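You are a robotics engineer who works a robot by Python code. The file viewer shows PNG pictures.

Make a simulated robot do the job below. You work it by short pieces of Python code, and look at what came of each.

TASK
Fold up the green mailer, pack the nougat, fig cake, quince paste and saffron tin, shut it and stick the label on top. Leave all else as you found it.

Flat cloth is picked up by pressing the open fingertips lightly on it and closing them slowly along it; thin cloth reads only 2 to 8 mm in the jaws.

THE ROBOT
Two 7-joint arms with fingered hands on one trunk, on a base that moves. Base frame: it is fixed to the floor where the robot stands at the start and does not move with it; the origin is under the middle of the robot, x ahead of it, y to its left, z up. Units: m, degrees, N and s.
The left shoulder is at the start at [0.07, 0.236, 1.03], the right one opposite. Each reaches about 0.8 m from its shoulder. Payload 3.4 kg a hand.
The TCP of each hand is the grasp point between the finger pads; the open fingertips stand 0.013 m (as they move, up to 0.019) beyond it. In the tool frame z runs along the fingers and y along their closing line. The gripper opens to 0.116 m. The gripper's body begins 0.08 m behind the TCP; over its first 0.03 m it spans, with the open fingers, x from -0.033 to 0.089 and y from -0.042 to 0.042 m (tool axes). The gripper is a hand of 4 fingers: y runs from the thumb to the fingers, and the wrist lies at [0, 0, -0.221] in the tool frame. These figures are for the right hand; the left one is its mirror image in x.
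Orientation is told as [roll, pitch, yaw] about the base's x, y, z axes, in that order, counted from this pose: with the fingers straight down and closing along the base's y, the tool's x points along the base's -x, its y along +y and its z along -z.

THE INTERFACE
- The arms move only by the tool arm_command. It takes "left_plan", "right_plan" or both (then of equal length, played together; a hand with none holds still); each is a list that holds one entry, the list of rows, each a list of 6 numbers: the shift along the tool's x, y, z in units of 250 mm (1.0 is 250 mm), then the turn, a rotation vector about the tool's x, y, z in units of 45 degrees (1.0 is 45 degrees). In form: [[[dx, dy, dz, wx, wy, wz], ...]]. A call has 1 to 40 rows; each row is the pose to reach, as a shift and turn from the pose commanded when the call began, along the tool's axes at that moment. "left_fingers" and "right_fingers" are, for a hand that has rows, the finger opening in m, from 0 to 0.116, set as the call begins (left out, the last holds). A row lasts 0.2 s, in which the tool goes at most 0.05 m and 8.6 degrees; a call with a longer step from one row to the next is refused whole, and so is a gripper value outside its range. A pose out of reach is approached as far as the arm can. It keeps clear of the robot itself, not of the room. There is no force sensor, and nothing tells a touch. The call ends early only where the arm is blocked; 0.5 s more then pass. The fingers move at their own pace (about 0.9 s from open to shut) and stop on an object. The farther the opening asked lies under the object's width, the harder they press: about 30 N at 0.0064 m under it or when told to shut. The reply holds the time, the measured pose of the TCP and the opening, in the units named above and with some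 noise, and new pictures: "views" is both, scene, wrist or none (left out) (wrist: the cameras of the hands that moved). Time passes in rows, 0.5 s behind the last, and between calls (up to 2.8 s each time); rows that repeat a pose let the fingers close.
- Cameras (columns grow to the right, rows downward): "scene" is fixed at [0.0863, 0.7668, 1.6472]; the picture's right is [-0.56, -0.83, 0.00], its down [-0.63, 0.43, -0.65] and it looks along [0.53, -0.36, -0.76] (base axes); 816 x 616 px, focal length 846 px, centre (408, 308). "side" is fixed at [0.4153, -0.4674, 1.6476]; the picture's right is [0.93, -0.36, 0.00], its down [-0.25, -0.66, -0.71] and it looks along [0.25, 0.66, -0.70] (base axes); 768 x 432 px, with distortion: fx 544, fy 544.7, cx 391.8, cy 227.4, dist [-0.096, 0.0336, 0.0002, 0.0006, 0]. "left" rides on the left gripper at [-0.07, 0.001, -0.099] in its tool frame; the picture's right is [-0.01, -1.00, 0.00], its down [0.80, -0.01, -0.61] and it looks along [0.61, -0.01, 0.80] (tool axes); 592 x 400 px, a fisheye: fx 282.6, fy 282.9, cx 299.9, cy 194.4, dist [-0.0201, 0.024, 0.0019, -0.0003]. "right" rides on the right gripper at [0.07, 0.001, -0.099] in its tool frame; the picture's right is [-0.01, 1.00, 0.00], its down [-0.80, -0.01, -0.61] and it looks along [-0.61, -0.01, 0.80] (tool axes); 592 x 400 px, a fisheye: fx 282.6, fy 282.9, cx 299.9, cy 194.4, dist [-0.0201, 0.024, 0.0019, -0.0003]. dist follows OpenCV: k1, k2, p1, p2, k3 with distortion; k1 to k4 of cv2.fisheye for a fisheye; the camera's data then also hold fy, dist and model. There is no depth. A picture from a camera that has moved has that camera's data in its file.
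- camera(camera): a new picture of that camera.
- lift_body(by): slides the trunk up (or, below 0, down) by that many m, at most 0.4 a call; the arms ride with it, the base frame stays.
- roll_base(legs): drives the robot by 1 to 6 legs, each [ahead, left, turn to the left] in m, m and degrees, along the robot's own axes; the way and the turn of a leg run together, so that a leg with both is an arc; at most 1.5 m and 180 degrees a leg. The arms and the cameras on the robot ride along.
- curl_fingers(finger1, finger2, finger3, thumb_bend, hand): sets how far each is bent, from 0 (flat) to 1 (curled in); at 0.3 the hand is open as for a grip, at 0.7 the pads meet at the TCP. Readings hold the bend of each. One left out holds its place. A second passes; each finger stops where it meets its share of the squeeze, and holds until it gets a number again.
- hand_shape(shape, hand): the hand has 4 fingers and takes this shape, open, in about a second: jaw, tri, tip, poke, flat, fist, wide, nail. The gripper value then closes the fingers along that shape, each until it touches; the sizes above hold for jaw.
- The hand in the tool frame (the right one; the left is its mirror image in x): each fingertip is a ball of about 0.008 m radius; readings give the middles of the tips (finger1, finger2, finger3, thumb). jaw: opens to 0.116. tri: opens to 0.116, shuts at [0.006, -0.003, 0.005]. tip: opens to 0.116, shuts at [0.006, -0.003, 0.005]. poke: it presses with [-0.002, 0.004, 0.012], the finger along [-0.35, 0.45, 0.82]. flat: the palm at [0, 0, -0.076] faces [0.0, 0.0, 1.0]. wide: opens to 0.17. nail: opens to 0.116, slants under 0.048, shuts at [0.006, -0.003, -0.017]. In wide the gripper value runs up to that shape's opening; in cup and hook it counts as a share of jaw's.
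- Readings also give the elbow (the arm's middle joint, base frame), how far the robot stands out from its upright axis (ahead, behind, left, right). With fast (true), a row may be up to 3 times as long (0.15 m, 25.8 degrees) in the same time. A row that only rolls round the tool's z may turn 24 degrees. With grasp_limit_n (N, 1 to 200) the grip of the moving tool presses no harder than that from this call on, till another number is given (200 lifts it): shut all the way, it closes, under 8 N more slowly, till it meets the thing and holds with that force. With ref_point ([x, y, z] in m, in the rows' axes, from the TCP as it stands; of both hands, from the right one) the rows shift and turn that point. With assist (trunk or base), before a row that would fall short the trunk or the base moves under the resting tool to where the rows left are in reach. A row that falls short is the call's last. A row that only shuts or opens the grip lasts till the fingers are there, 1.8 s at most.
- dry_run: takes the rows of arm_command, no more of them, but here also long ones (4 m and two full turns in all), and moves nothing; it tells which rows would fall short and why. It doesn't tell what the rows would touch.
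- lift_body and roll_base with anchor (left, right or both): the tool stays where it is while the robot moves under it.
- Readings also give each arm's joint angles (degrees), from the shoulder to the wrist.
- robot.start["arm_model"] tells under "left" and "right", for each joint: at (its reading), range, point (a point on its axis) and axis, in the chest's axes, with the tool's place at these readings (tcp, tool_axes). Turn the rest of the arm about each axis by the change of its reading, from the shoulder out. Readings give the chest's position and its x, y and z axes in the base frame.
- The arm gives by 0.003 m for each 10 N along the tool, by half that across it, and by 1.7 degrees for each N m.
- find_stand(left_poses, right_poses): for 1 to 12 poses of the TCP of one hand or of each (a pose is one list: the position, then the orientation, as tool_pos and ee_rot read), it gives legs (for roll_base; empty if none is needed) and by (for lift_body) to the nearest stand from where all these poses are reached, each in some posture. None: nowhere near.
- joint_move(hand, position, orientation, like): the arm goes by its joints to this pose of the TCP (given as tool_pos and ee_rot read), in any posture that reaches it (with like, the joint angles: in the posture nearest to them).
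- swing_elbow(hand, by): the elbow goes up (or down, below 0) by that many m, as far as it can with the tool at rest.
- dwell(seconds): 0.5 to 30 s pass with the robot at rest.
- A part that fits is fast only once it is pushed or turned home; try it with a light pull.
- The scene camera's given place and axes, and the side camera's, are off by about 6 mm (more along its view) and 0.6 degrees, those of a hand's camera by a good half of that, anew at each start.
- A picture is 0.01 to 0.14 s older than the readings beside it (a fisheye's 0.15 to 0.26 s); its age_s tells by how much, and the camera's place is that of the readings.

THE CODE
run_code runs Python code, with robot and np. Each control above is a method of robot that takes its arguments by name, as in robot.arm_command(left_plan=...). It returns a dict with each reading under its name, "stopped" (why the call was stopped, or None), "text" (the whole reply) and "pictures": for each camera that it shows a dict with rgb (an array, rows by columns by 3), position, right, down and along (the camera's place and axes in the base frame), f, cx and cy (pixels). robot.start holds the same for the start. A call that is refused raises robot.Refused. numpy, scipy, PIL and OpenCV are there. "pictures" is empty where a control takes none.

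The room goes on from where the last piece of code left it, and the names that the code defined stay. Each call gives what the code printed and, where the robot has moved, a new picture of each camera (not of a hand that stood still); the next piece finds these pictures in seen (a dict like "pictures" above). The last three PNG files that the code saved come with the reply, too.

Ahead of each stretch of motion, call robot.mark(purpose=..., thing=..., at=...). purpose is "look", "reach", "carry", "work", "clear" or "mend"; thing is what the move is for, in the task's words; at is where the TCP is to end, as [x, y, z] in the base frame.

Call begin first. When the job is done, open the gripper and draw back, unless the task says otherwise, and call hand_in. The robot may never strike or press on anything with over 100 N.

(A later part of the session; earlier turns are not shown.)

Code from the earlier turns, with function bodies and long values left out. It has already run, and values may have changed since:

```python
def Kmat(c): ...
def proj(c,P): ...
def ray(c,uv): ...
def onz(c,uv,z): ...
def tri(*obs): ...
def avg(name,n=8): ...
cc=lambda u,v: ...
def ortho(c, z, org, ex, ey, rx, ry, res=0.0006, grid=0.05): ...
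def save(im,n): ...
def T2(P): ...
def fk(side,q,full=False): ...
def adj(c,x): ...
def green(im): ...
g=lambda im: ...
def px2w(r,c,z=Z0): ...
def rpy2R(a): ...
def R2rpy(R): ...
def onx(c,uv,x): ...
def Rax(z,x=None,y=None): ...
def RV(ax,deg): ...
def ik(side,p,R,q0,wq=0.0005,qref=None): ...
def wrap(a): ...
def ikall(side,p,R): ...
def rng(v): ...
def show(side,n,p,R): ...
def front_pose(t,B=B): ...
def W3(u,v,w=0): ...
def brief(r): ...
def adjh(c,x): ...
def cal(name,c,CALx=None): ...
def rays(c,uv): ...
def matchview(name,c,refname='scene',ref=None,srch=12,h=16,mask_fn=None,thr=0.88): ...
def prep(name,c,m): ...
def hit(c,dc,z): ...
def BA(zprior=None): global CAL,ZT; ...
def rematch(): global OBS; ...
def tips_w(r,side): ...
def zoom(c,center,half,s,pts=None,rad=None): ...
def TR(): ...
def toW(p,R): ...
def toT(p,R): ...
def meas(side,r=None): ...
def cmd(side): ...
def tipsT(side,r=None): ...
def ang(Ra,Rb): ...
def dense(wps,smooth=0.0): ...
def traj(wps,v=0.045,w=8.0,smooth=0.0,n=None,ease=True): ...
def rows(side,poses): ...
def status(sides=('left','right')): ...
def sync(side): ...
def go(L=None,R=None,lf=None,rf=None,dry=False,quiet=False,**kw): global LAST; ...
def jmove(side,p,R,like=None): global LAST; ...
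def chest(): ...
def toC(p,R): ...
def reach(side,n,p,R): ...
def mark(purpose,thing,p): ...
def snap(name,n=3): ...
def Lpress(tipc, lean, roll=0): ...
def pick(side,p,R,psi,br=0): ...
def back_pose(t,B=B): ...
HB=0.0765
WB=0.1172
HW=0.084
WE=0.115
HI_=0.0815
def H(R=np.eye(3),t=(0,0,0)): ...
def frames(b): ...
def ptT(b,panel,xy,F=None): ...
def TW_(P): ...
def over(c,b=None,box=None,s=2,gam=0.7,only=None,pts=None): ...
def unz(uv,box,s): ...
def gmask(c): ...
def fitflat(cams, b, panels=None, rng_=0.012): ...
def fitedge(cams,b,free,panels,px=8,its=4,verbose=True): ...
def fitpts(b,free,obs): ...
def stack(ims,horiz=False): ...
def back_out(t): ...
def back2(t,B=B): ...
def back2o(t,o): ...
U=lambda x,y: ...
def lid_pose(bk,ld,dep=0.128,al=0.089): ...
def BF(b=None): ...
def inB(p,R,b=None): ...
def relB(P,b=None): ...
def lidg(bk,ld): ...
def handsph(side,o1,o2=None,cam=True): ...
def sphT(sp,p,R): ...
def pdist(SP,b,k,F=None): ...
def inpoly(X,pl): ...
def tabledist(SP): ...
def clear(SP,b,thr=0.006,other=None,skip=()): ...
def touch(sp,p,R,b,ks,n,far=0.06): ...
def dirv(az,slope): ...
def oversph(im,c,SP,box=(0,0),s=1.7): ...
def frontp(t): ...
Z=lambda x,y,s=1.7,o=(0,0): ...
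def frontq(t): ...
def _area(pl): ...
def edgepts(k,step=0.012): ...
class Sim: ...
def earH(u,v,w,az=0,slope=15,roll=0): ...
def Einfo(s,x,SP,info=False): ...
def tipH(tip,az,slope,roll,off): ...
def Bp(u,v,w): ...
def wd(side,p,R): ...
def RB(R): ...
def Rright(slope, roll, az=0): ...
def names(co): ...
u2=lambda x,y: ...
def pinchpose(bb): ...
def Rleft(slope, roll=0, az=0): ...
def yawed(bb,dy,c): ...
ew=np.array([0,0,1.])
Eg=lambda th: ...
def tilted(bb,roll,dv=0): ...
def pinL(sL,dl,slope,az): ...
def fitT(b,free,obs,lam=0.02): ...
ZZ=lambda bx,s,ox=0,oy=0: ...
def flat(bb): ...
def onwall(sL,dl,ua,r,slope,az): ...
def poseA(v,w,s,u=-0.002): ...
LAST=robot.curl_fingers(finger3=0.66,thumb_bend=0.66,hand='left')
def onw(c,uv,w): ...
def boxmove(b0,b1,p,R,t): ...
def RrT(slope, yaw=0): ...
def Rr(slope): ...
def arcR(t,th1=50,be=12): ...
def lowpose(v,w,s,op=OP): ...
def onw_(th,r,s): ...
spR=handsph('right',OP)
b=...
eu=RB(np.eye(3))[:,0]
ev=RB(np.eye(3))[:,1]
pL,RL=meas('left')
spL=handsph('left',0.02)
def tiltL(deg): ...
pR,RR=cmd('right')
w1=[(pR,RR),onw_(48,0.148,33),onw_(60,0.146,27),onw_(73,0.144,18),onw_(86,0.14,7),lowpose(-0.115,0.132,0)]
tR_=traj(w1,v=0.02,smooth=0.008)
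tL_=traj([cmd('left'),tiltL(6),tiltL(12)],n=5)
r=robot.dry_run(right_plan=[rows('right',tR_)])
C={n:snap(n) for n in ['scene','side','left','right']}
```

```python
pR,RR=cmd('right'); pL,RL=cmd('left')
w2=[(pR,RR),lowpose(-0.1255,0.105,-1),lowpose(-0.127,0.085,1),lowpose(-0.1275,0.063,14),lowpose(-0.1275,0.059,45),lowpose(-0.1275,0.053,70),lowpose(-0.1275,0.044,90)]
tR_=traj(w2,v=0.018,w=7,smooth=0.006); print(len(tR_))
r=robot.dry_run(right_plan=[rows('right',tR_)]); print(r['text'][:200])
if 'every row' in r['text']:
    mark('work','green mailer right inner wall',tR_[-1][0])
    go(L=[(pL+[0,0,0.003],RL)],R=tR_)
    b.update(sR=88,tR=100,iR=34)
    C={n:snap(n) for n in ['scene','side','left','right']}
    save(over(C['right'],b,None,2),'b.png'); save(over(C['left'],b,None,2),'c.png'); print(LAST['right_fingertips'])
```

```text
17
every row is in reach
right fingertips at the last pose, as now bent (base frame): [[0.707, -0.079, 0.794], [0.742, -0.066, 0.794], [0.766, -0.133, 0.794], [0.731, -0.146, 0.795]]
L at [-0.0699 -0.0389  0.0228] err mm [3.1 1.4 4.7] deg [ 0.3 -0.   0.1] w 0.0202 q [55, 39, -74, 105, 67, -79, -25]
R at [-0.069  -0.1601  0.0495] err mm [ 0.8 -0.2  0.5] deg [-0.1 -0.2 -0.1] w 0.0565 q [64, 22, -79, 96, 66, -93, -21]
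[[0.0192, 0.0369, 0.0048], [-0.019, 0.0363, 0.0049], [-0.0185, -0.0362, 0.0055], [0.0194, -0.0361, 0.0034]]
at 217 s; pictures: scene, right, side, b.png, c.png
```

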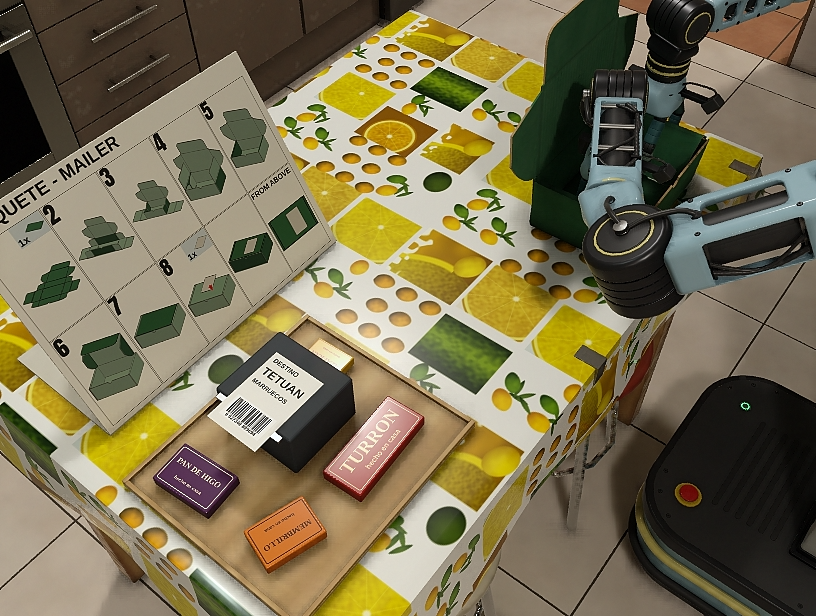

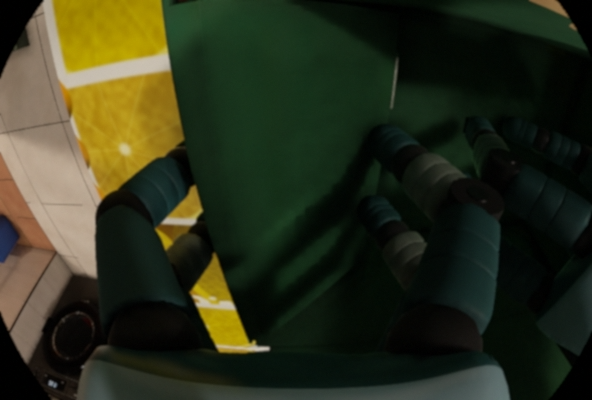

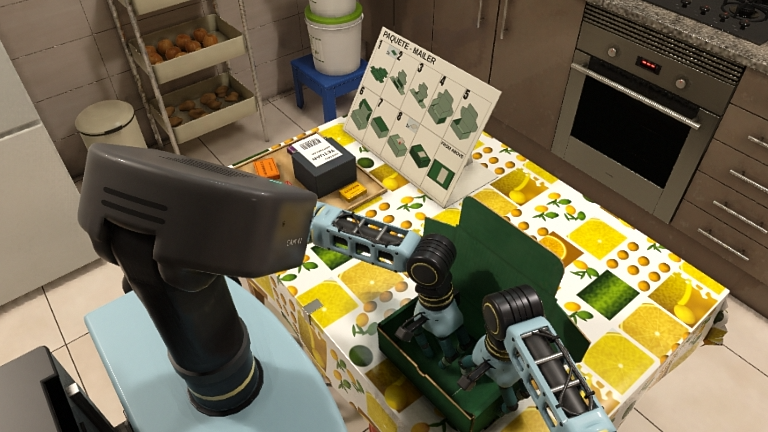

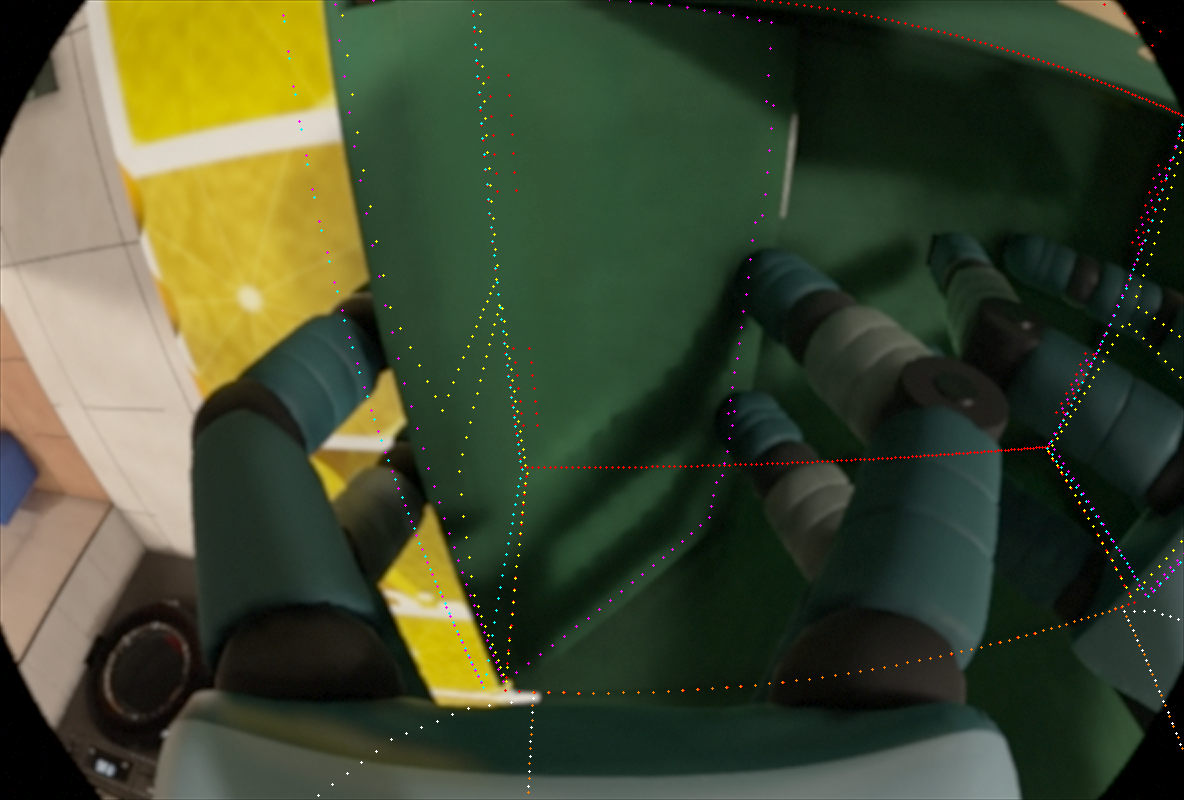

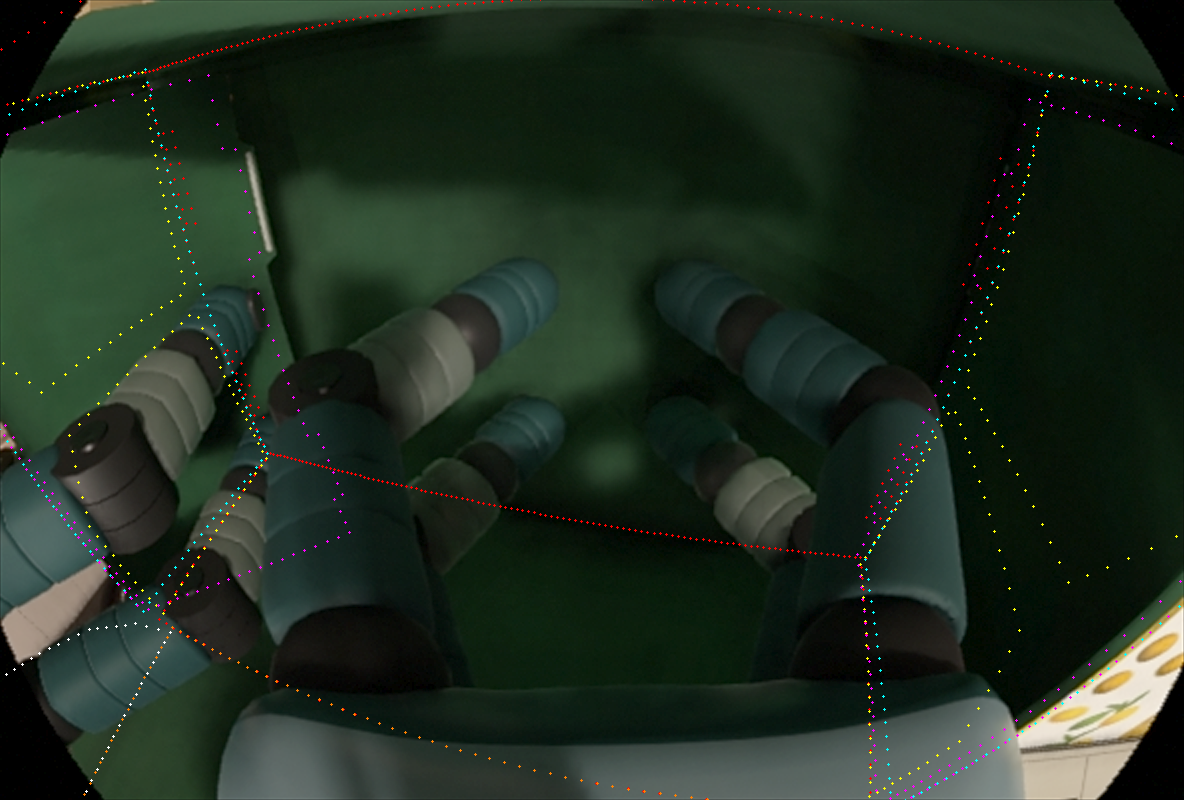

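```python
pR,RR=cmd('right')
mark('work','green mailer right inner wall',Bp(0,-0.1142,0.042))
go(R=[(Bp(0,-0.103,0.046),RR),(Bp(0,-0.1065,0.044),RR)],rf=0.034,quiet=True); print(LAST['right_fingertips'])
go(R=[(Bp(0,-0.1142,0.043),RR),(Bp(0,-0.1142,0.042),RR)],rf=0.0)
b.update(sR=90,tR=90,iR=90)
C={n:snap(n) for n in ['scene','side','left','right']}
save(over(C['right'],None,None,2),'b.png'); save(over(C['left'],None,(0,0,300,400),3,0.5),'c.png'); print(LAST['right_fingertips'])
```

```text
[[0.0191, 0.0242, 0.0034], [-0.0188, 0.0239, 0.0042], [-0.0189, -0.021, 0.0036], [0.0188, -0.0229, 0.0043]]
L at [-0.0699 -0.0393  0.023 ] err mm [3.1 1.  4.9] deg [ 0.3 -0.1  0.2] w 0.0206 q [54, 39, -74, 105, 67, -79, -25]
R at [-0.0693 -0.1827  0.0422] err mm [-0.2 -0.1  0.2] deg [-0.1 -0.3 -0.1] w 0.0205 q [63, 26, -79, 98, 65, -92, -23]
[[0.0193, 0.0271, 0.0049], [-0.019, 0.0271, 0.0051], [-0.0186, -0.0247, 0.0058], [0.0192, -0.0118, 0.0051]]
at 219 s; pictures: scene, right, side, b.png, c.png
```

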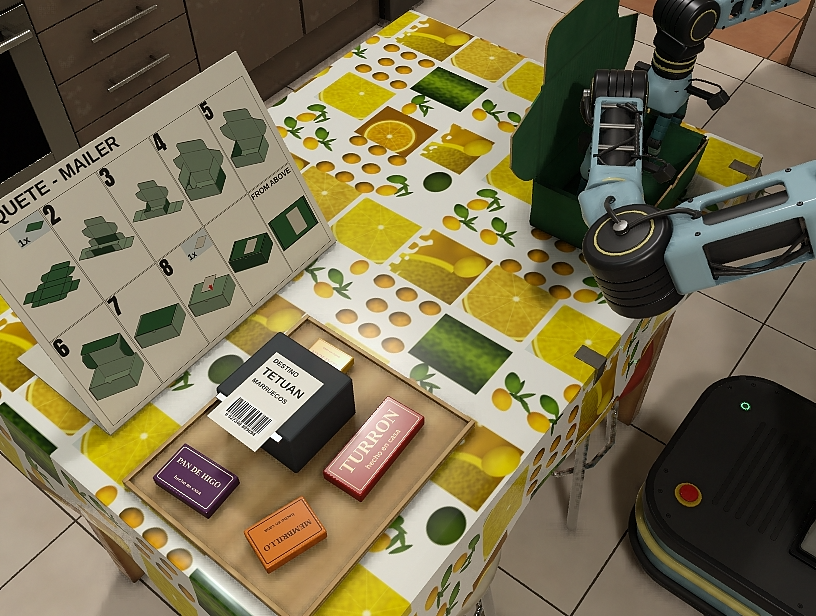

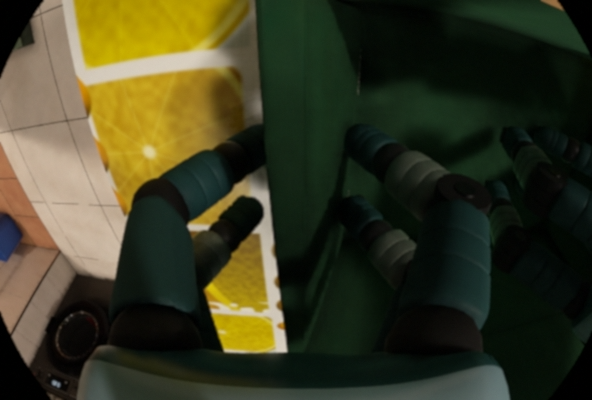

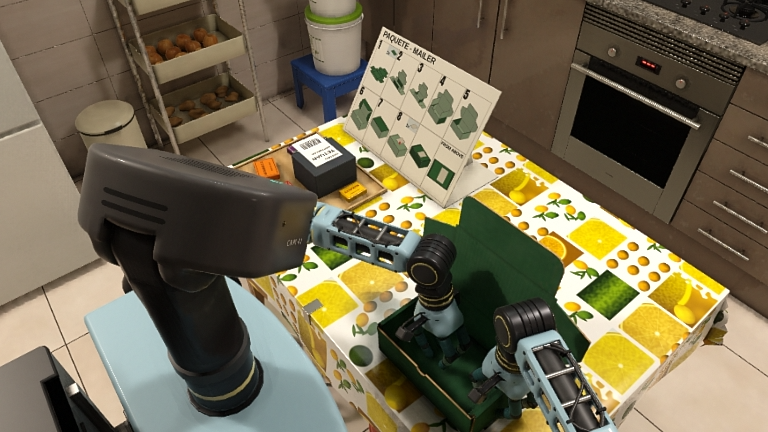

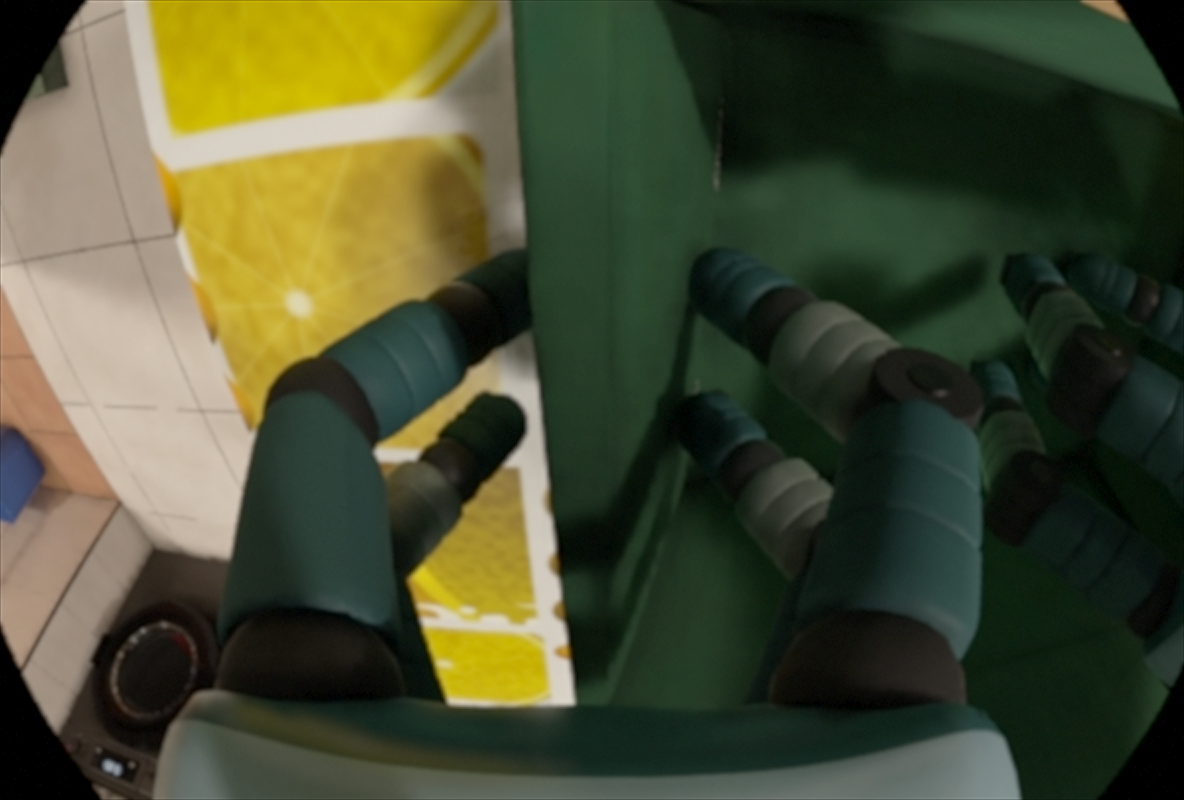

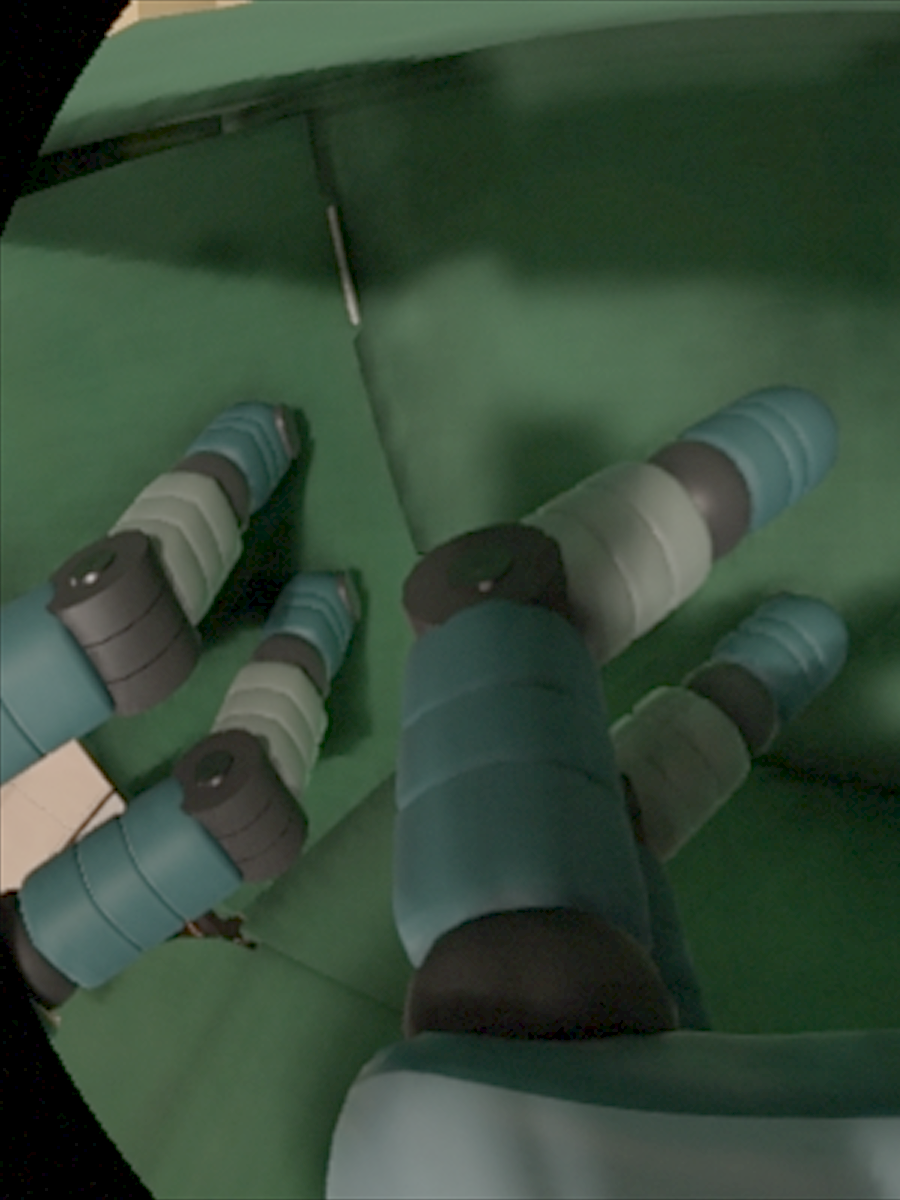

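```python
r=robot.camera(camera='right'); print(r['text'][:1500])
C={n:snap(n) for n in ['left','right']}
save(over(C['right'],None,None,2),'b.png'); save(over(C['left'],None,(0,0,300,400),3,0.5),'c.png')
```

```text
taken
at 219 s; pictures: b.png, c.png
```

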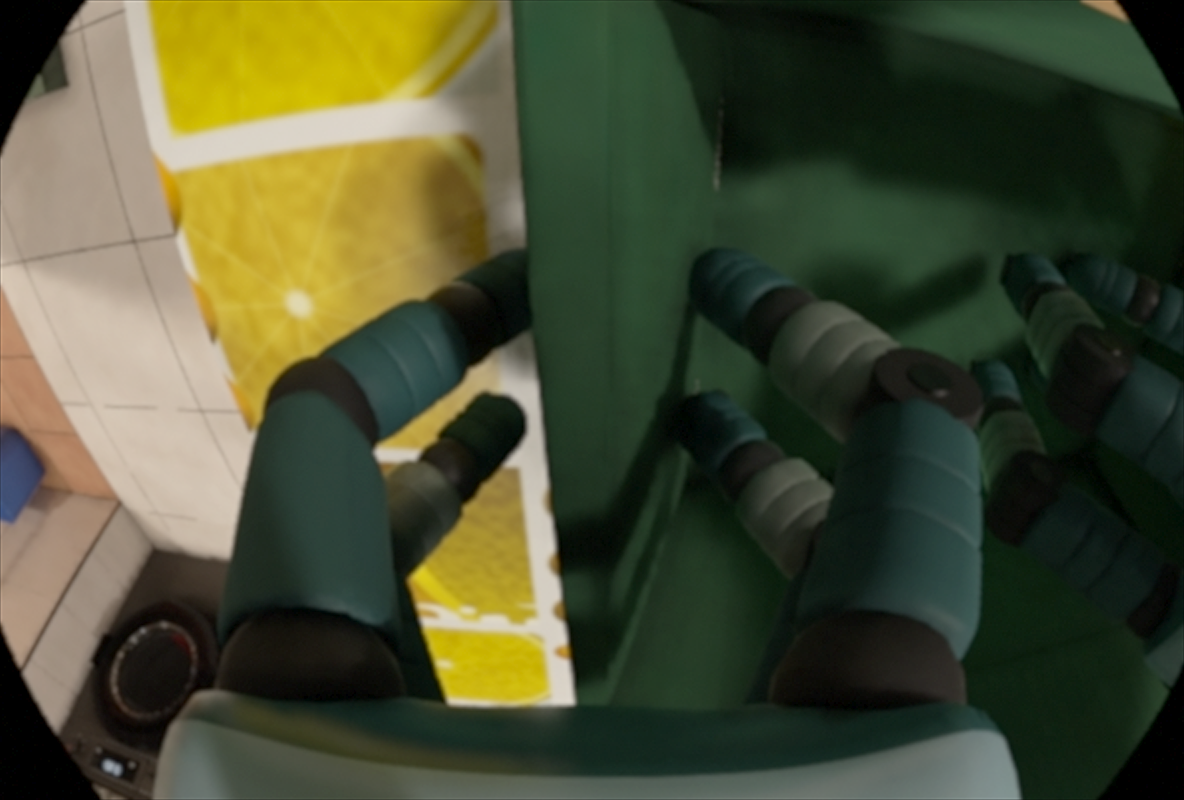

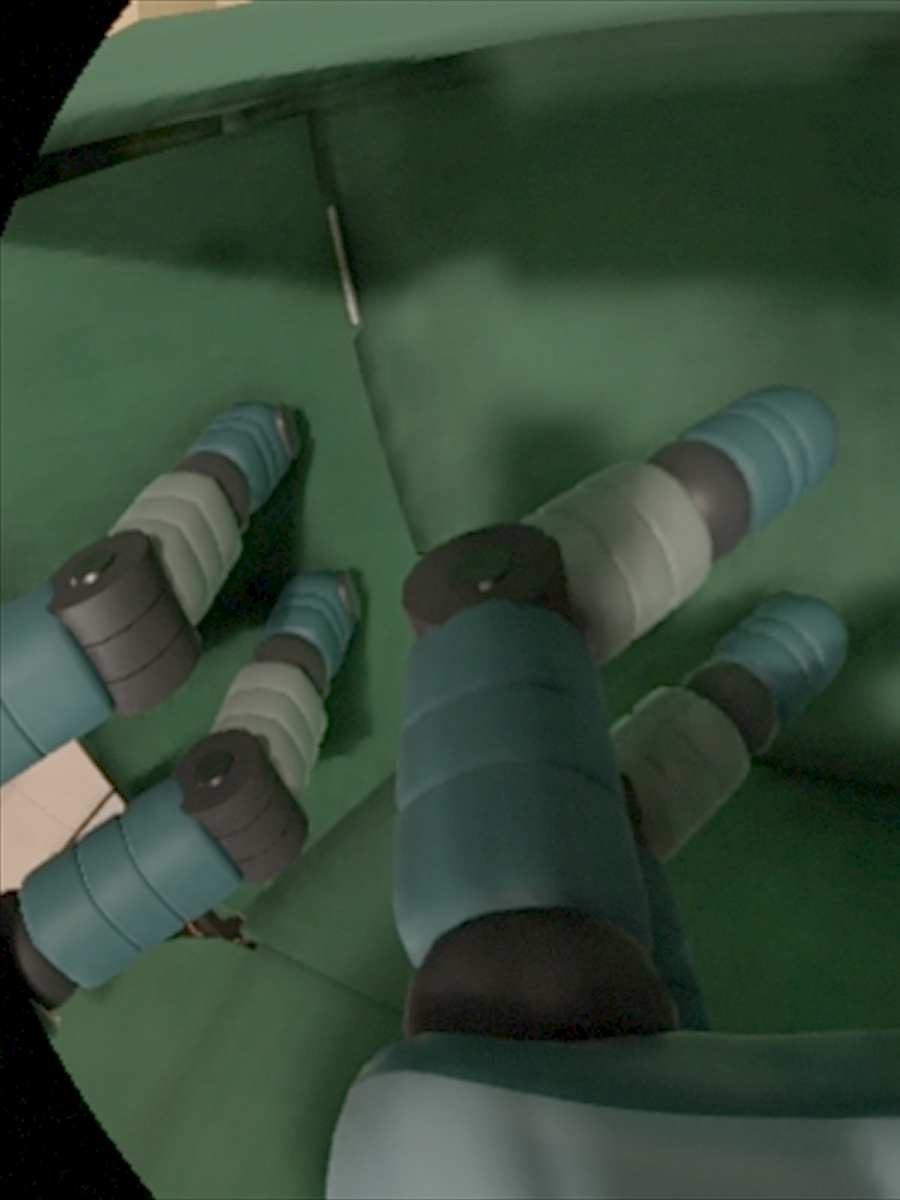

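```python
print(LAST['right_bend'])
LAST=robot.curl_fingers(finger1=0.72,finger2=0.72,finger3=0.69,thumb_bend=0.69,hand='right')
status(); print(LAST['right_bend'],LAST['right_fingertips'])
C={n:snap(n) for n in ['left','right']}
save(over(C['right'],None,None,2),'b.png'); save(over(C['left'],None,(0,0,300,400),3,0.5),'c.png')
```

```text
[0.57, 0.57, 0.59, 0.68]
L at [-0.0699 -0.039   0.0229] err mm [3.1 1.3 4.8] deg [ 0.3 -0.1  0.2] w 0.0206 q [55, 39, -74, 105, 67, -79, -25]
R at [-0.0688 -0.1807  0.0442] err mm [0.3 2.  2.2] deg [ 0.1 -0.2  0.1] w 0.0215 q [63, 26, -79, 99, 66, -92, -23]
[0.59, 0.59, 0.64, 0.67] [[0.0195, 0.0234, 0.0073], [-0.019, 0.0224, 0.0073], [-0.0191, -0.0162, 0.0056], [0.0193, -0.0131, 0.0045]]
at 221 s; pictures: scene, side, b.png, c.png
```

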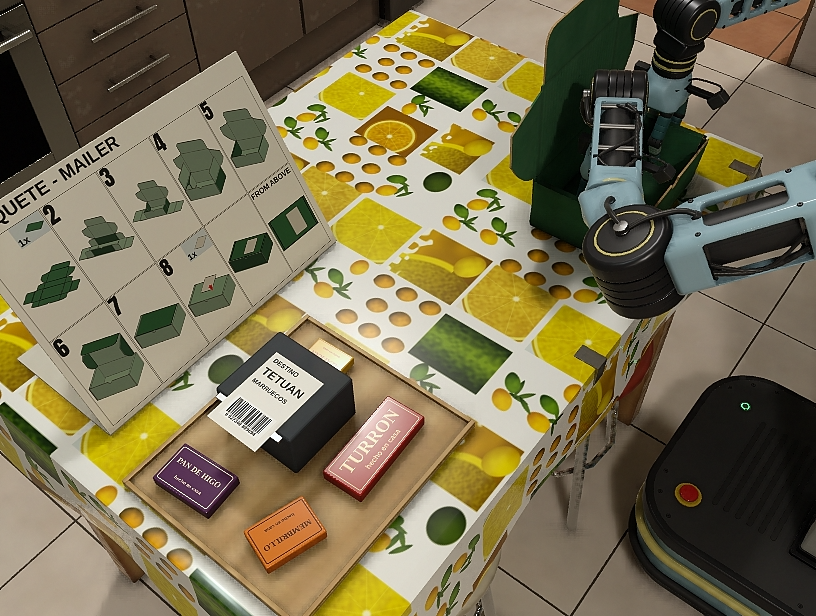

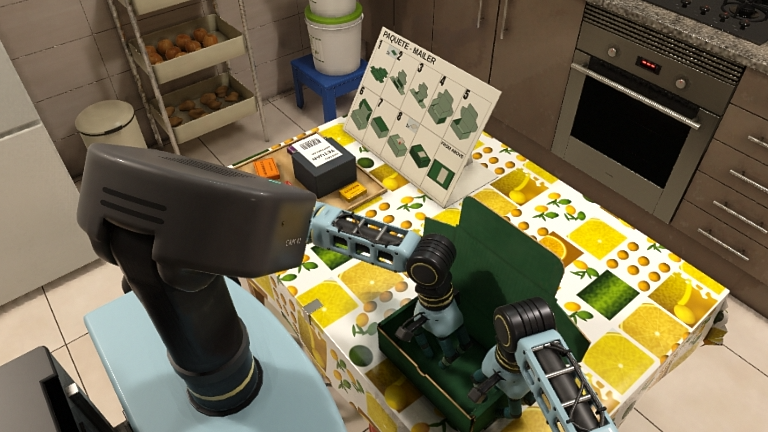

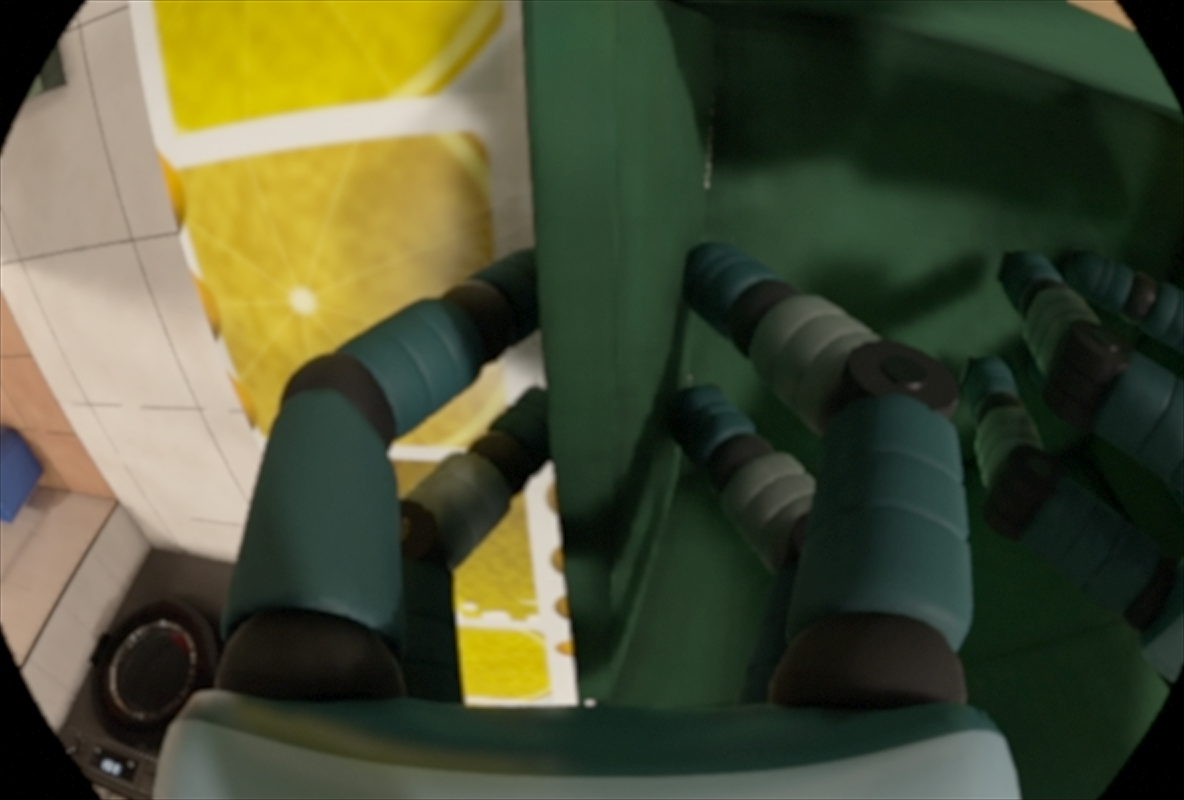

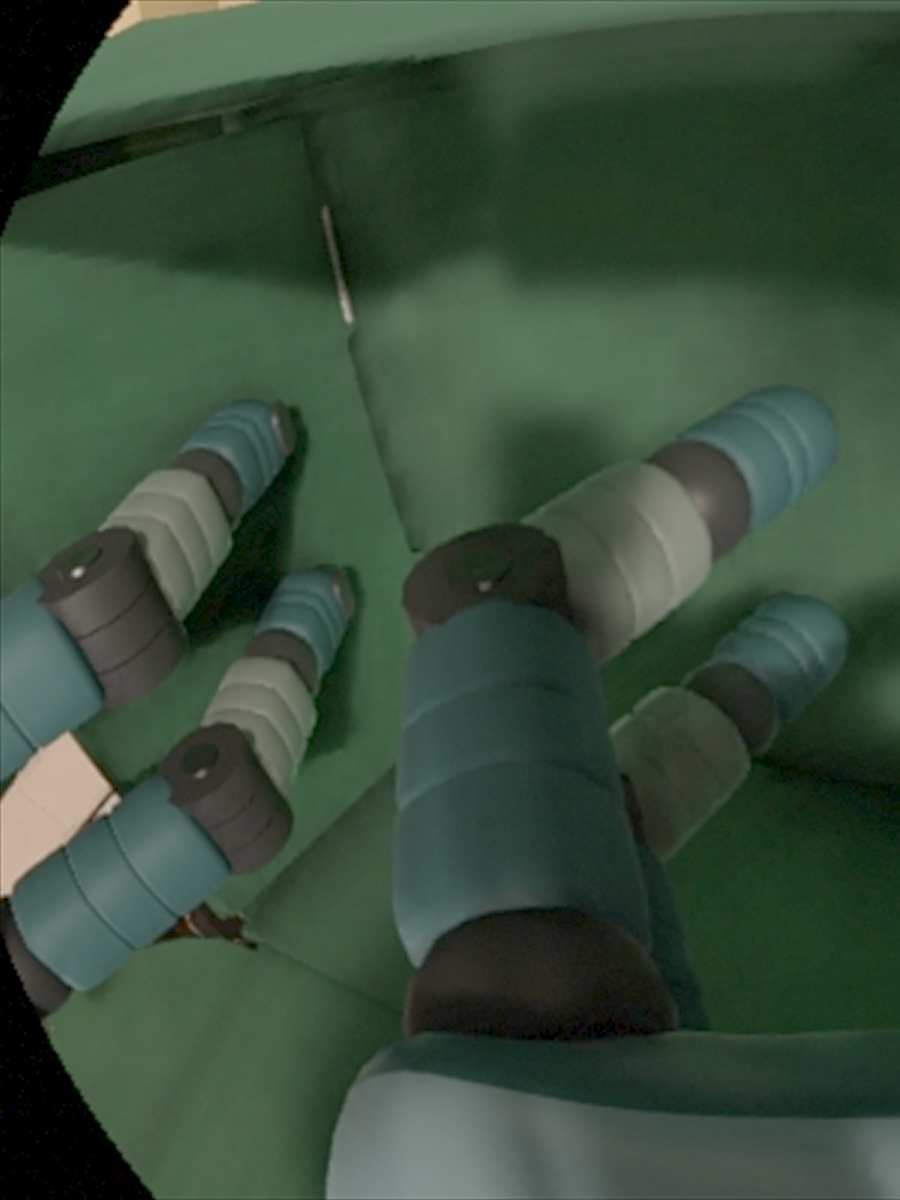

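```python
pR,RR=cmd('right')
go(R=[(pR,RR)],rf=0.0)
print(LAST['clock'],LAST['right_bend'],LAST['right_fingertips'])
C={n:snap(n) for n in ['left','right']}
save(over(C['right'],None,None,2),'b.png'); save(over(C['left'],None,(0,0,300,400),3,0.5),'c.png')
```

```text
L at [-0.0696 -0.0393  0.023 ] err mm [3.4 1.  4.9] deg [ 0.4 -0.   0.1] w 0.0206 q [55, 39, -74, 105, 67, -79, -25]
R at [-0.0681 -0.1844  0.0405] err mm [ 1.1 -1.8 -1.5] deg [ 0.  -0.1 -0.1] w 0.012 q [63, 26, -79, 98, 65, -92, -23]
221.4 [0.69, 0.69, 0.71, 0.68] [[0.0194, 0.0108, 0.0028], [-0.0194, 0.0116, 0.0012], [-0.0194, -0.0082, 0.002], [0.0182, -0.0078, 0.0028]]
at 221 s; pictures: scene, right, side, b.png, c.png
```

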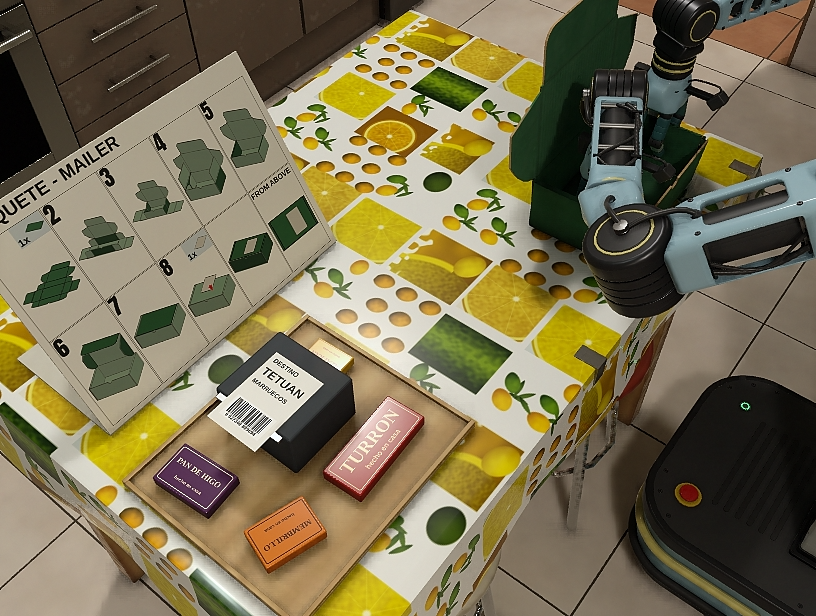

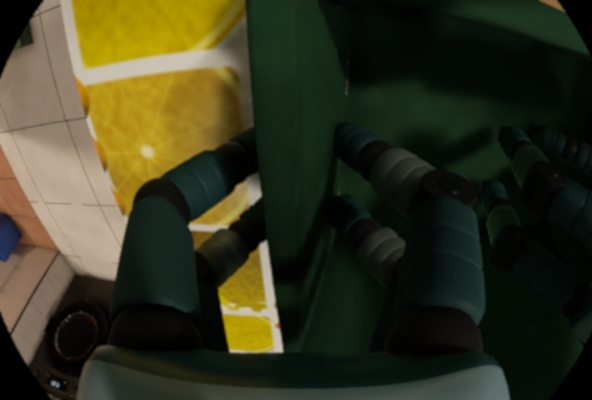

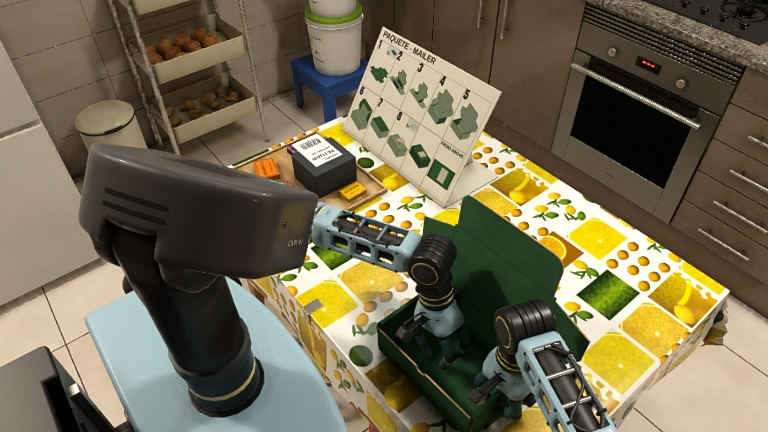

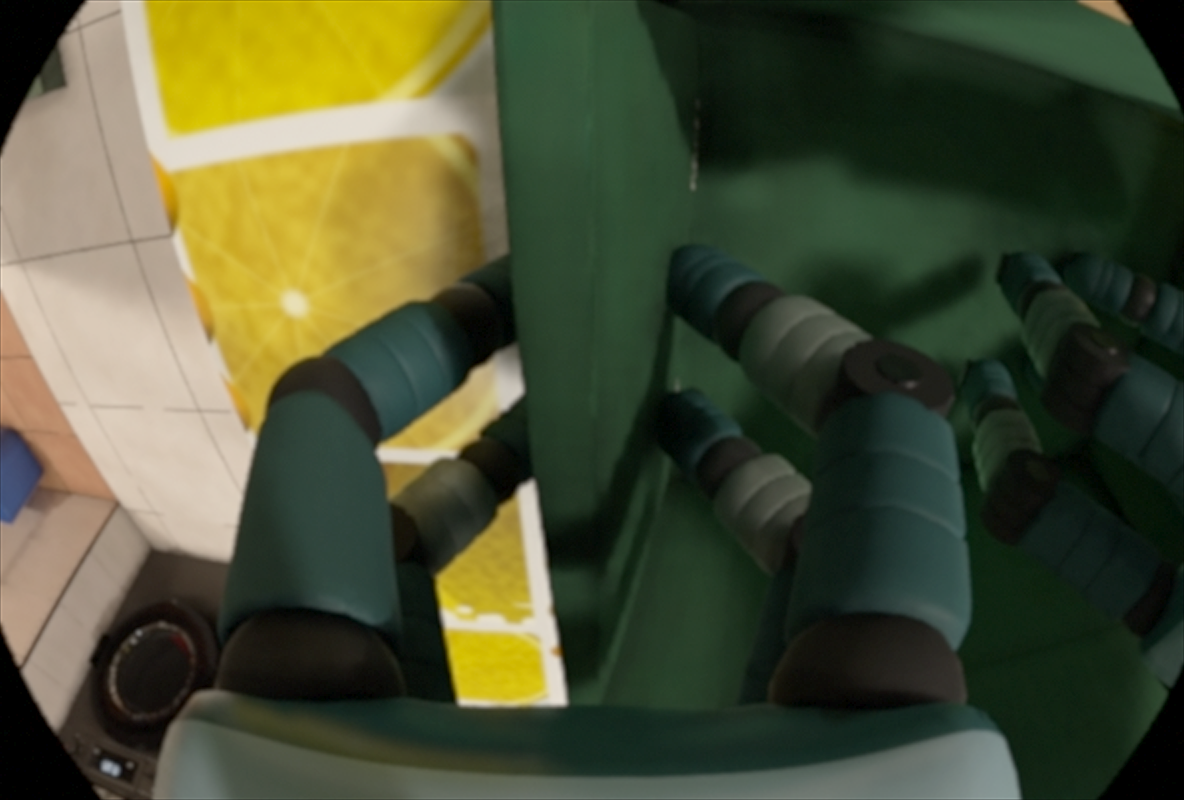

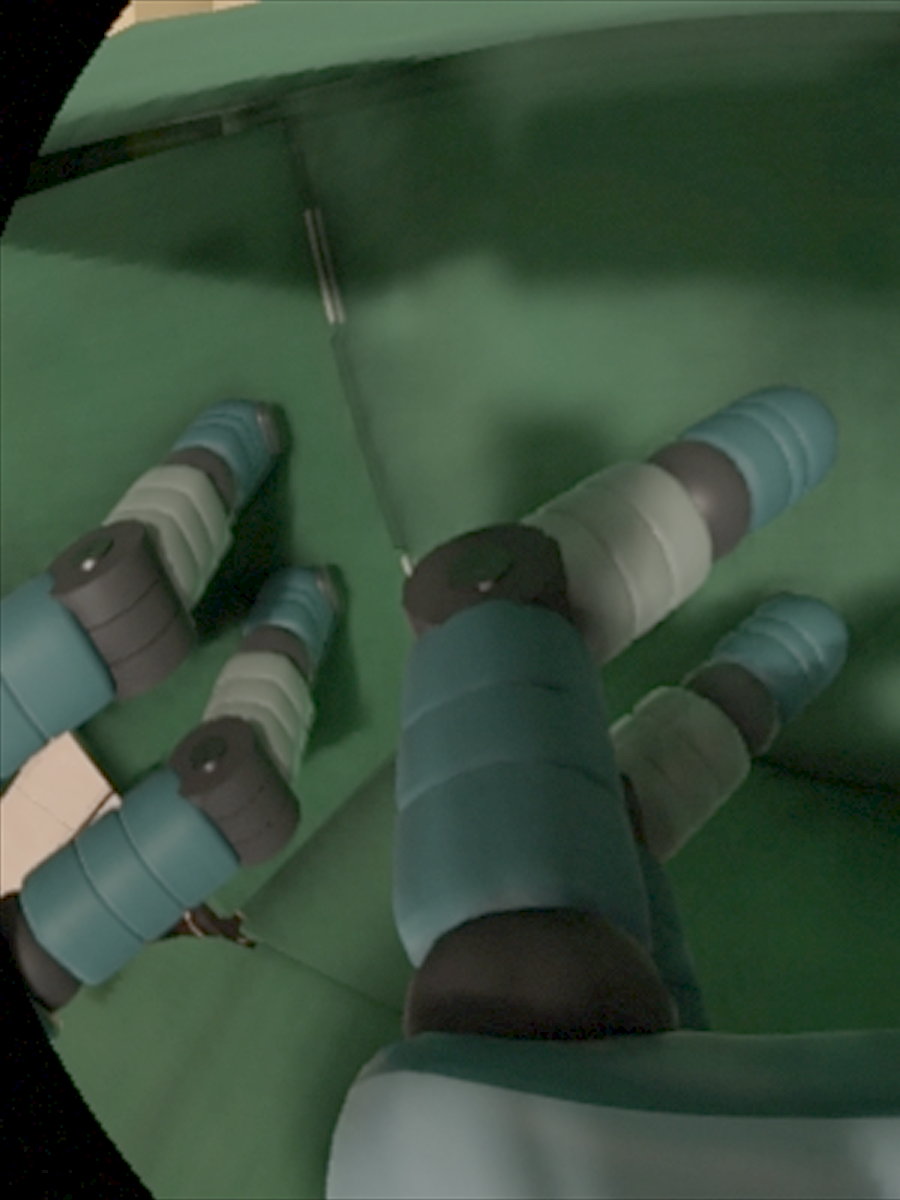

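```python
C={n:snap(n) for n in ['left','right']}
save(over(C['right'],None,None,2),'b.png'); save(over(C['left'],None,(0,0,300,400),3,0.5),'c.png')
```

```text
at 221 s; pictures: b.png, c.png
```

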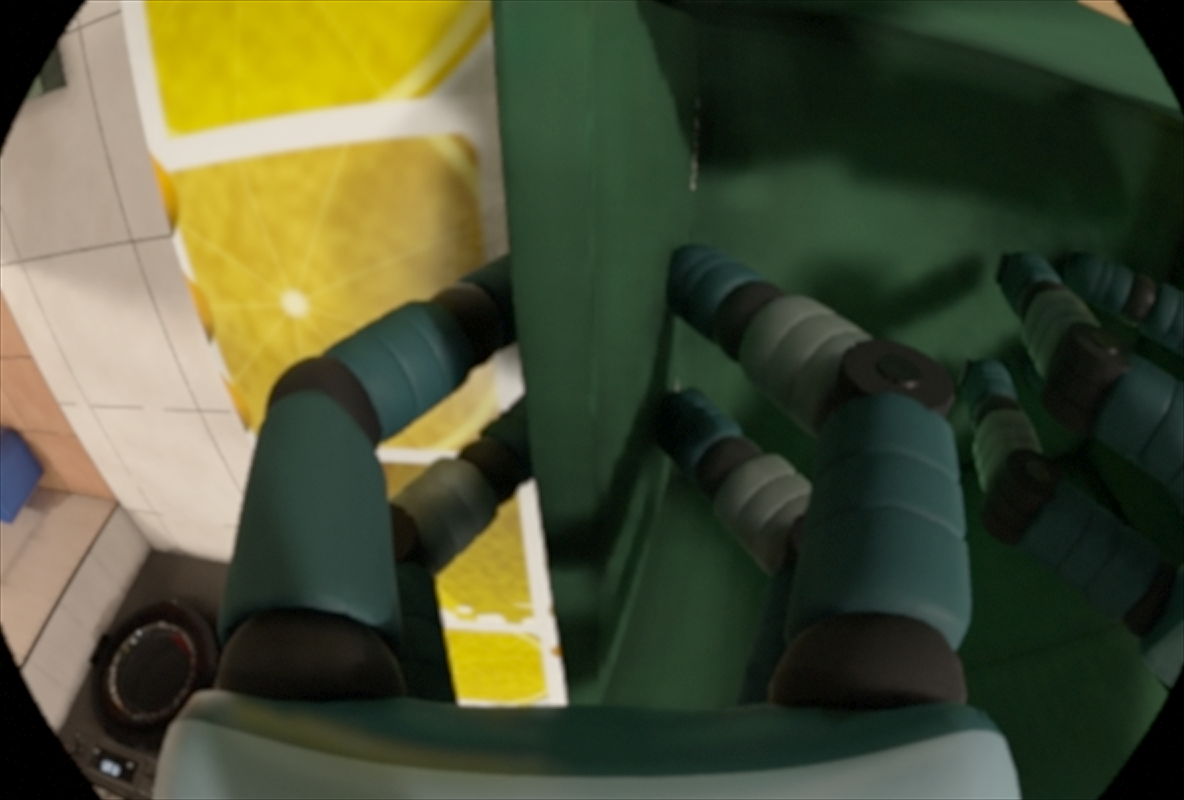

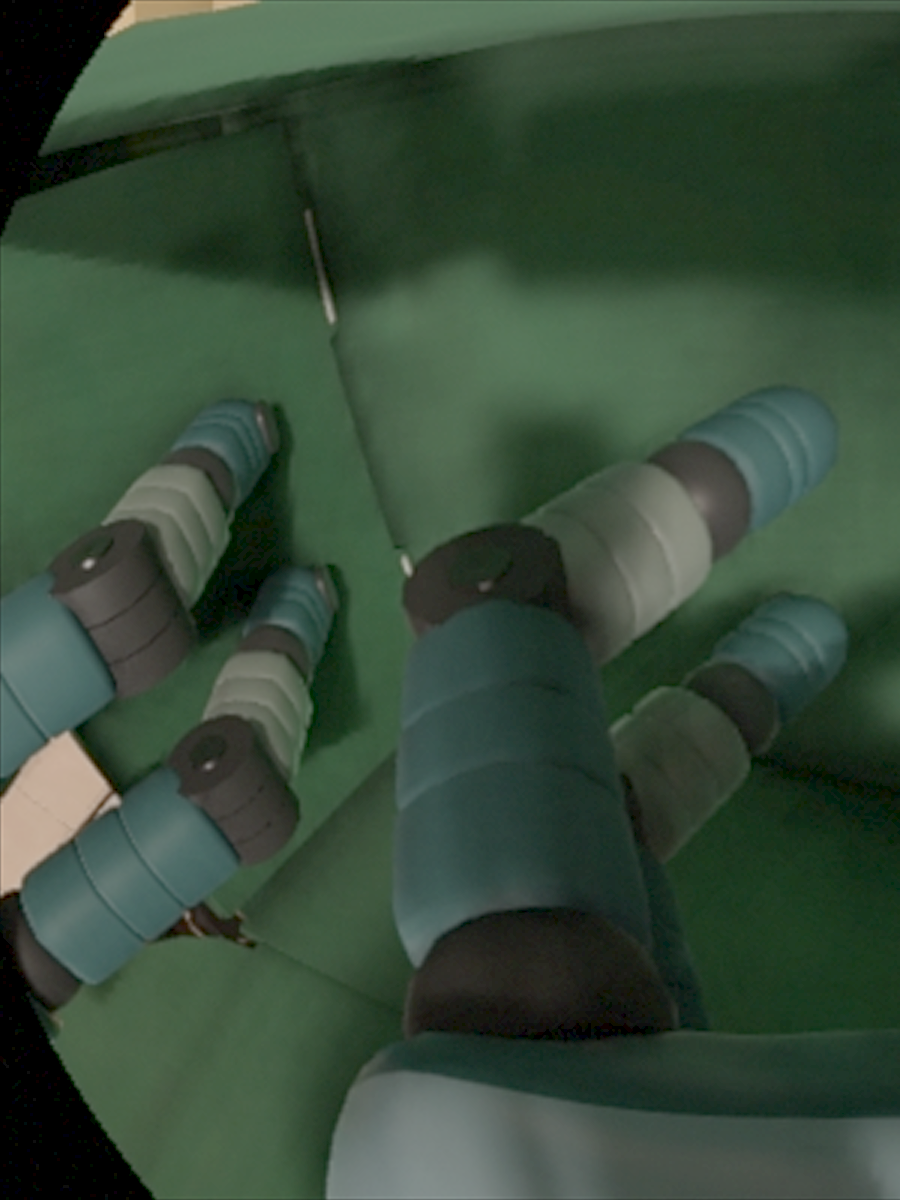

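```python
pR,RR=cmd('right')
mark('work','green mailer right inner wall tabs',pR-[0,0,0.009])
go(R=[(pR-[0,0,0.001],RR),(pR-[0,0,0.005],RR),(pR-[0,0,0.009],RR),(pR-[0,0,0.009],RR)])
print(LAST['clock'],LAST['right_bend'],LAST['right_fingertips'])
C={n:snap(n) for n in ['left','right']}
save(over(C['right'],None,None,2),'b.png'); save(over(C['left'],None,(0,0,300,400),3,0.5),'c.png')
```

```text
L at [-0.0698 -0.0394  0.0232] err mm [3.1 0.9 5.1] deg [ 0.4 -0.1 -0. ] w 0.0208 q [55, 39, -74, 105, 67, -79, -25]
R at [-0.0682 -0.1819  0.0402] err mm [1.  0.8 7.2] deg [ 0.  -0.6 -0.1] w 0.0124 q [62, 26, -79, 98, 65, -91, -23]
222.3 [0.69, 0.69, 0.71, 0.67] [[0.0194, 0.0108, 0.0028], [-0.0194, 0.0116, 0.0012], [-0.0194, -0.0082, 0.002], [0.0182, -0.0078, 0.0028]]
at 222 s; pictures: scene, side, b.png, c.png
```

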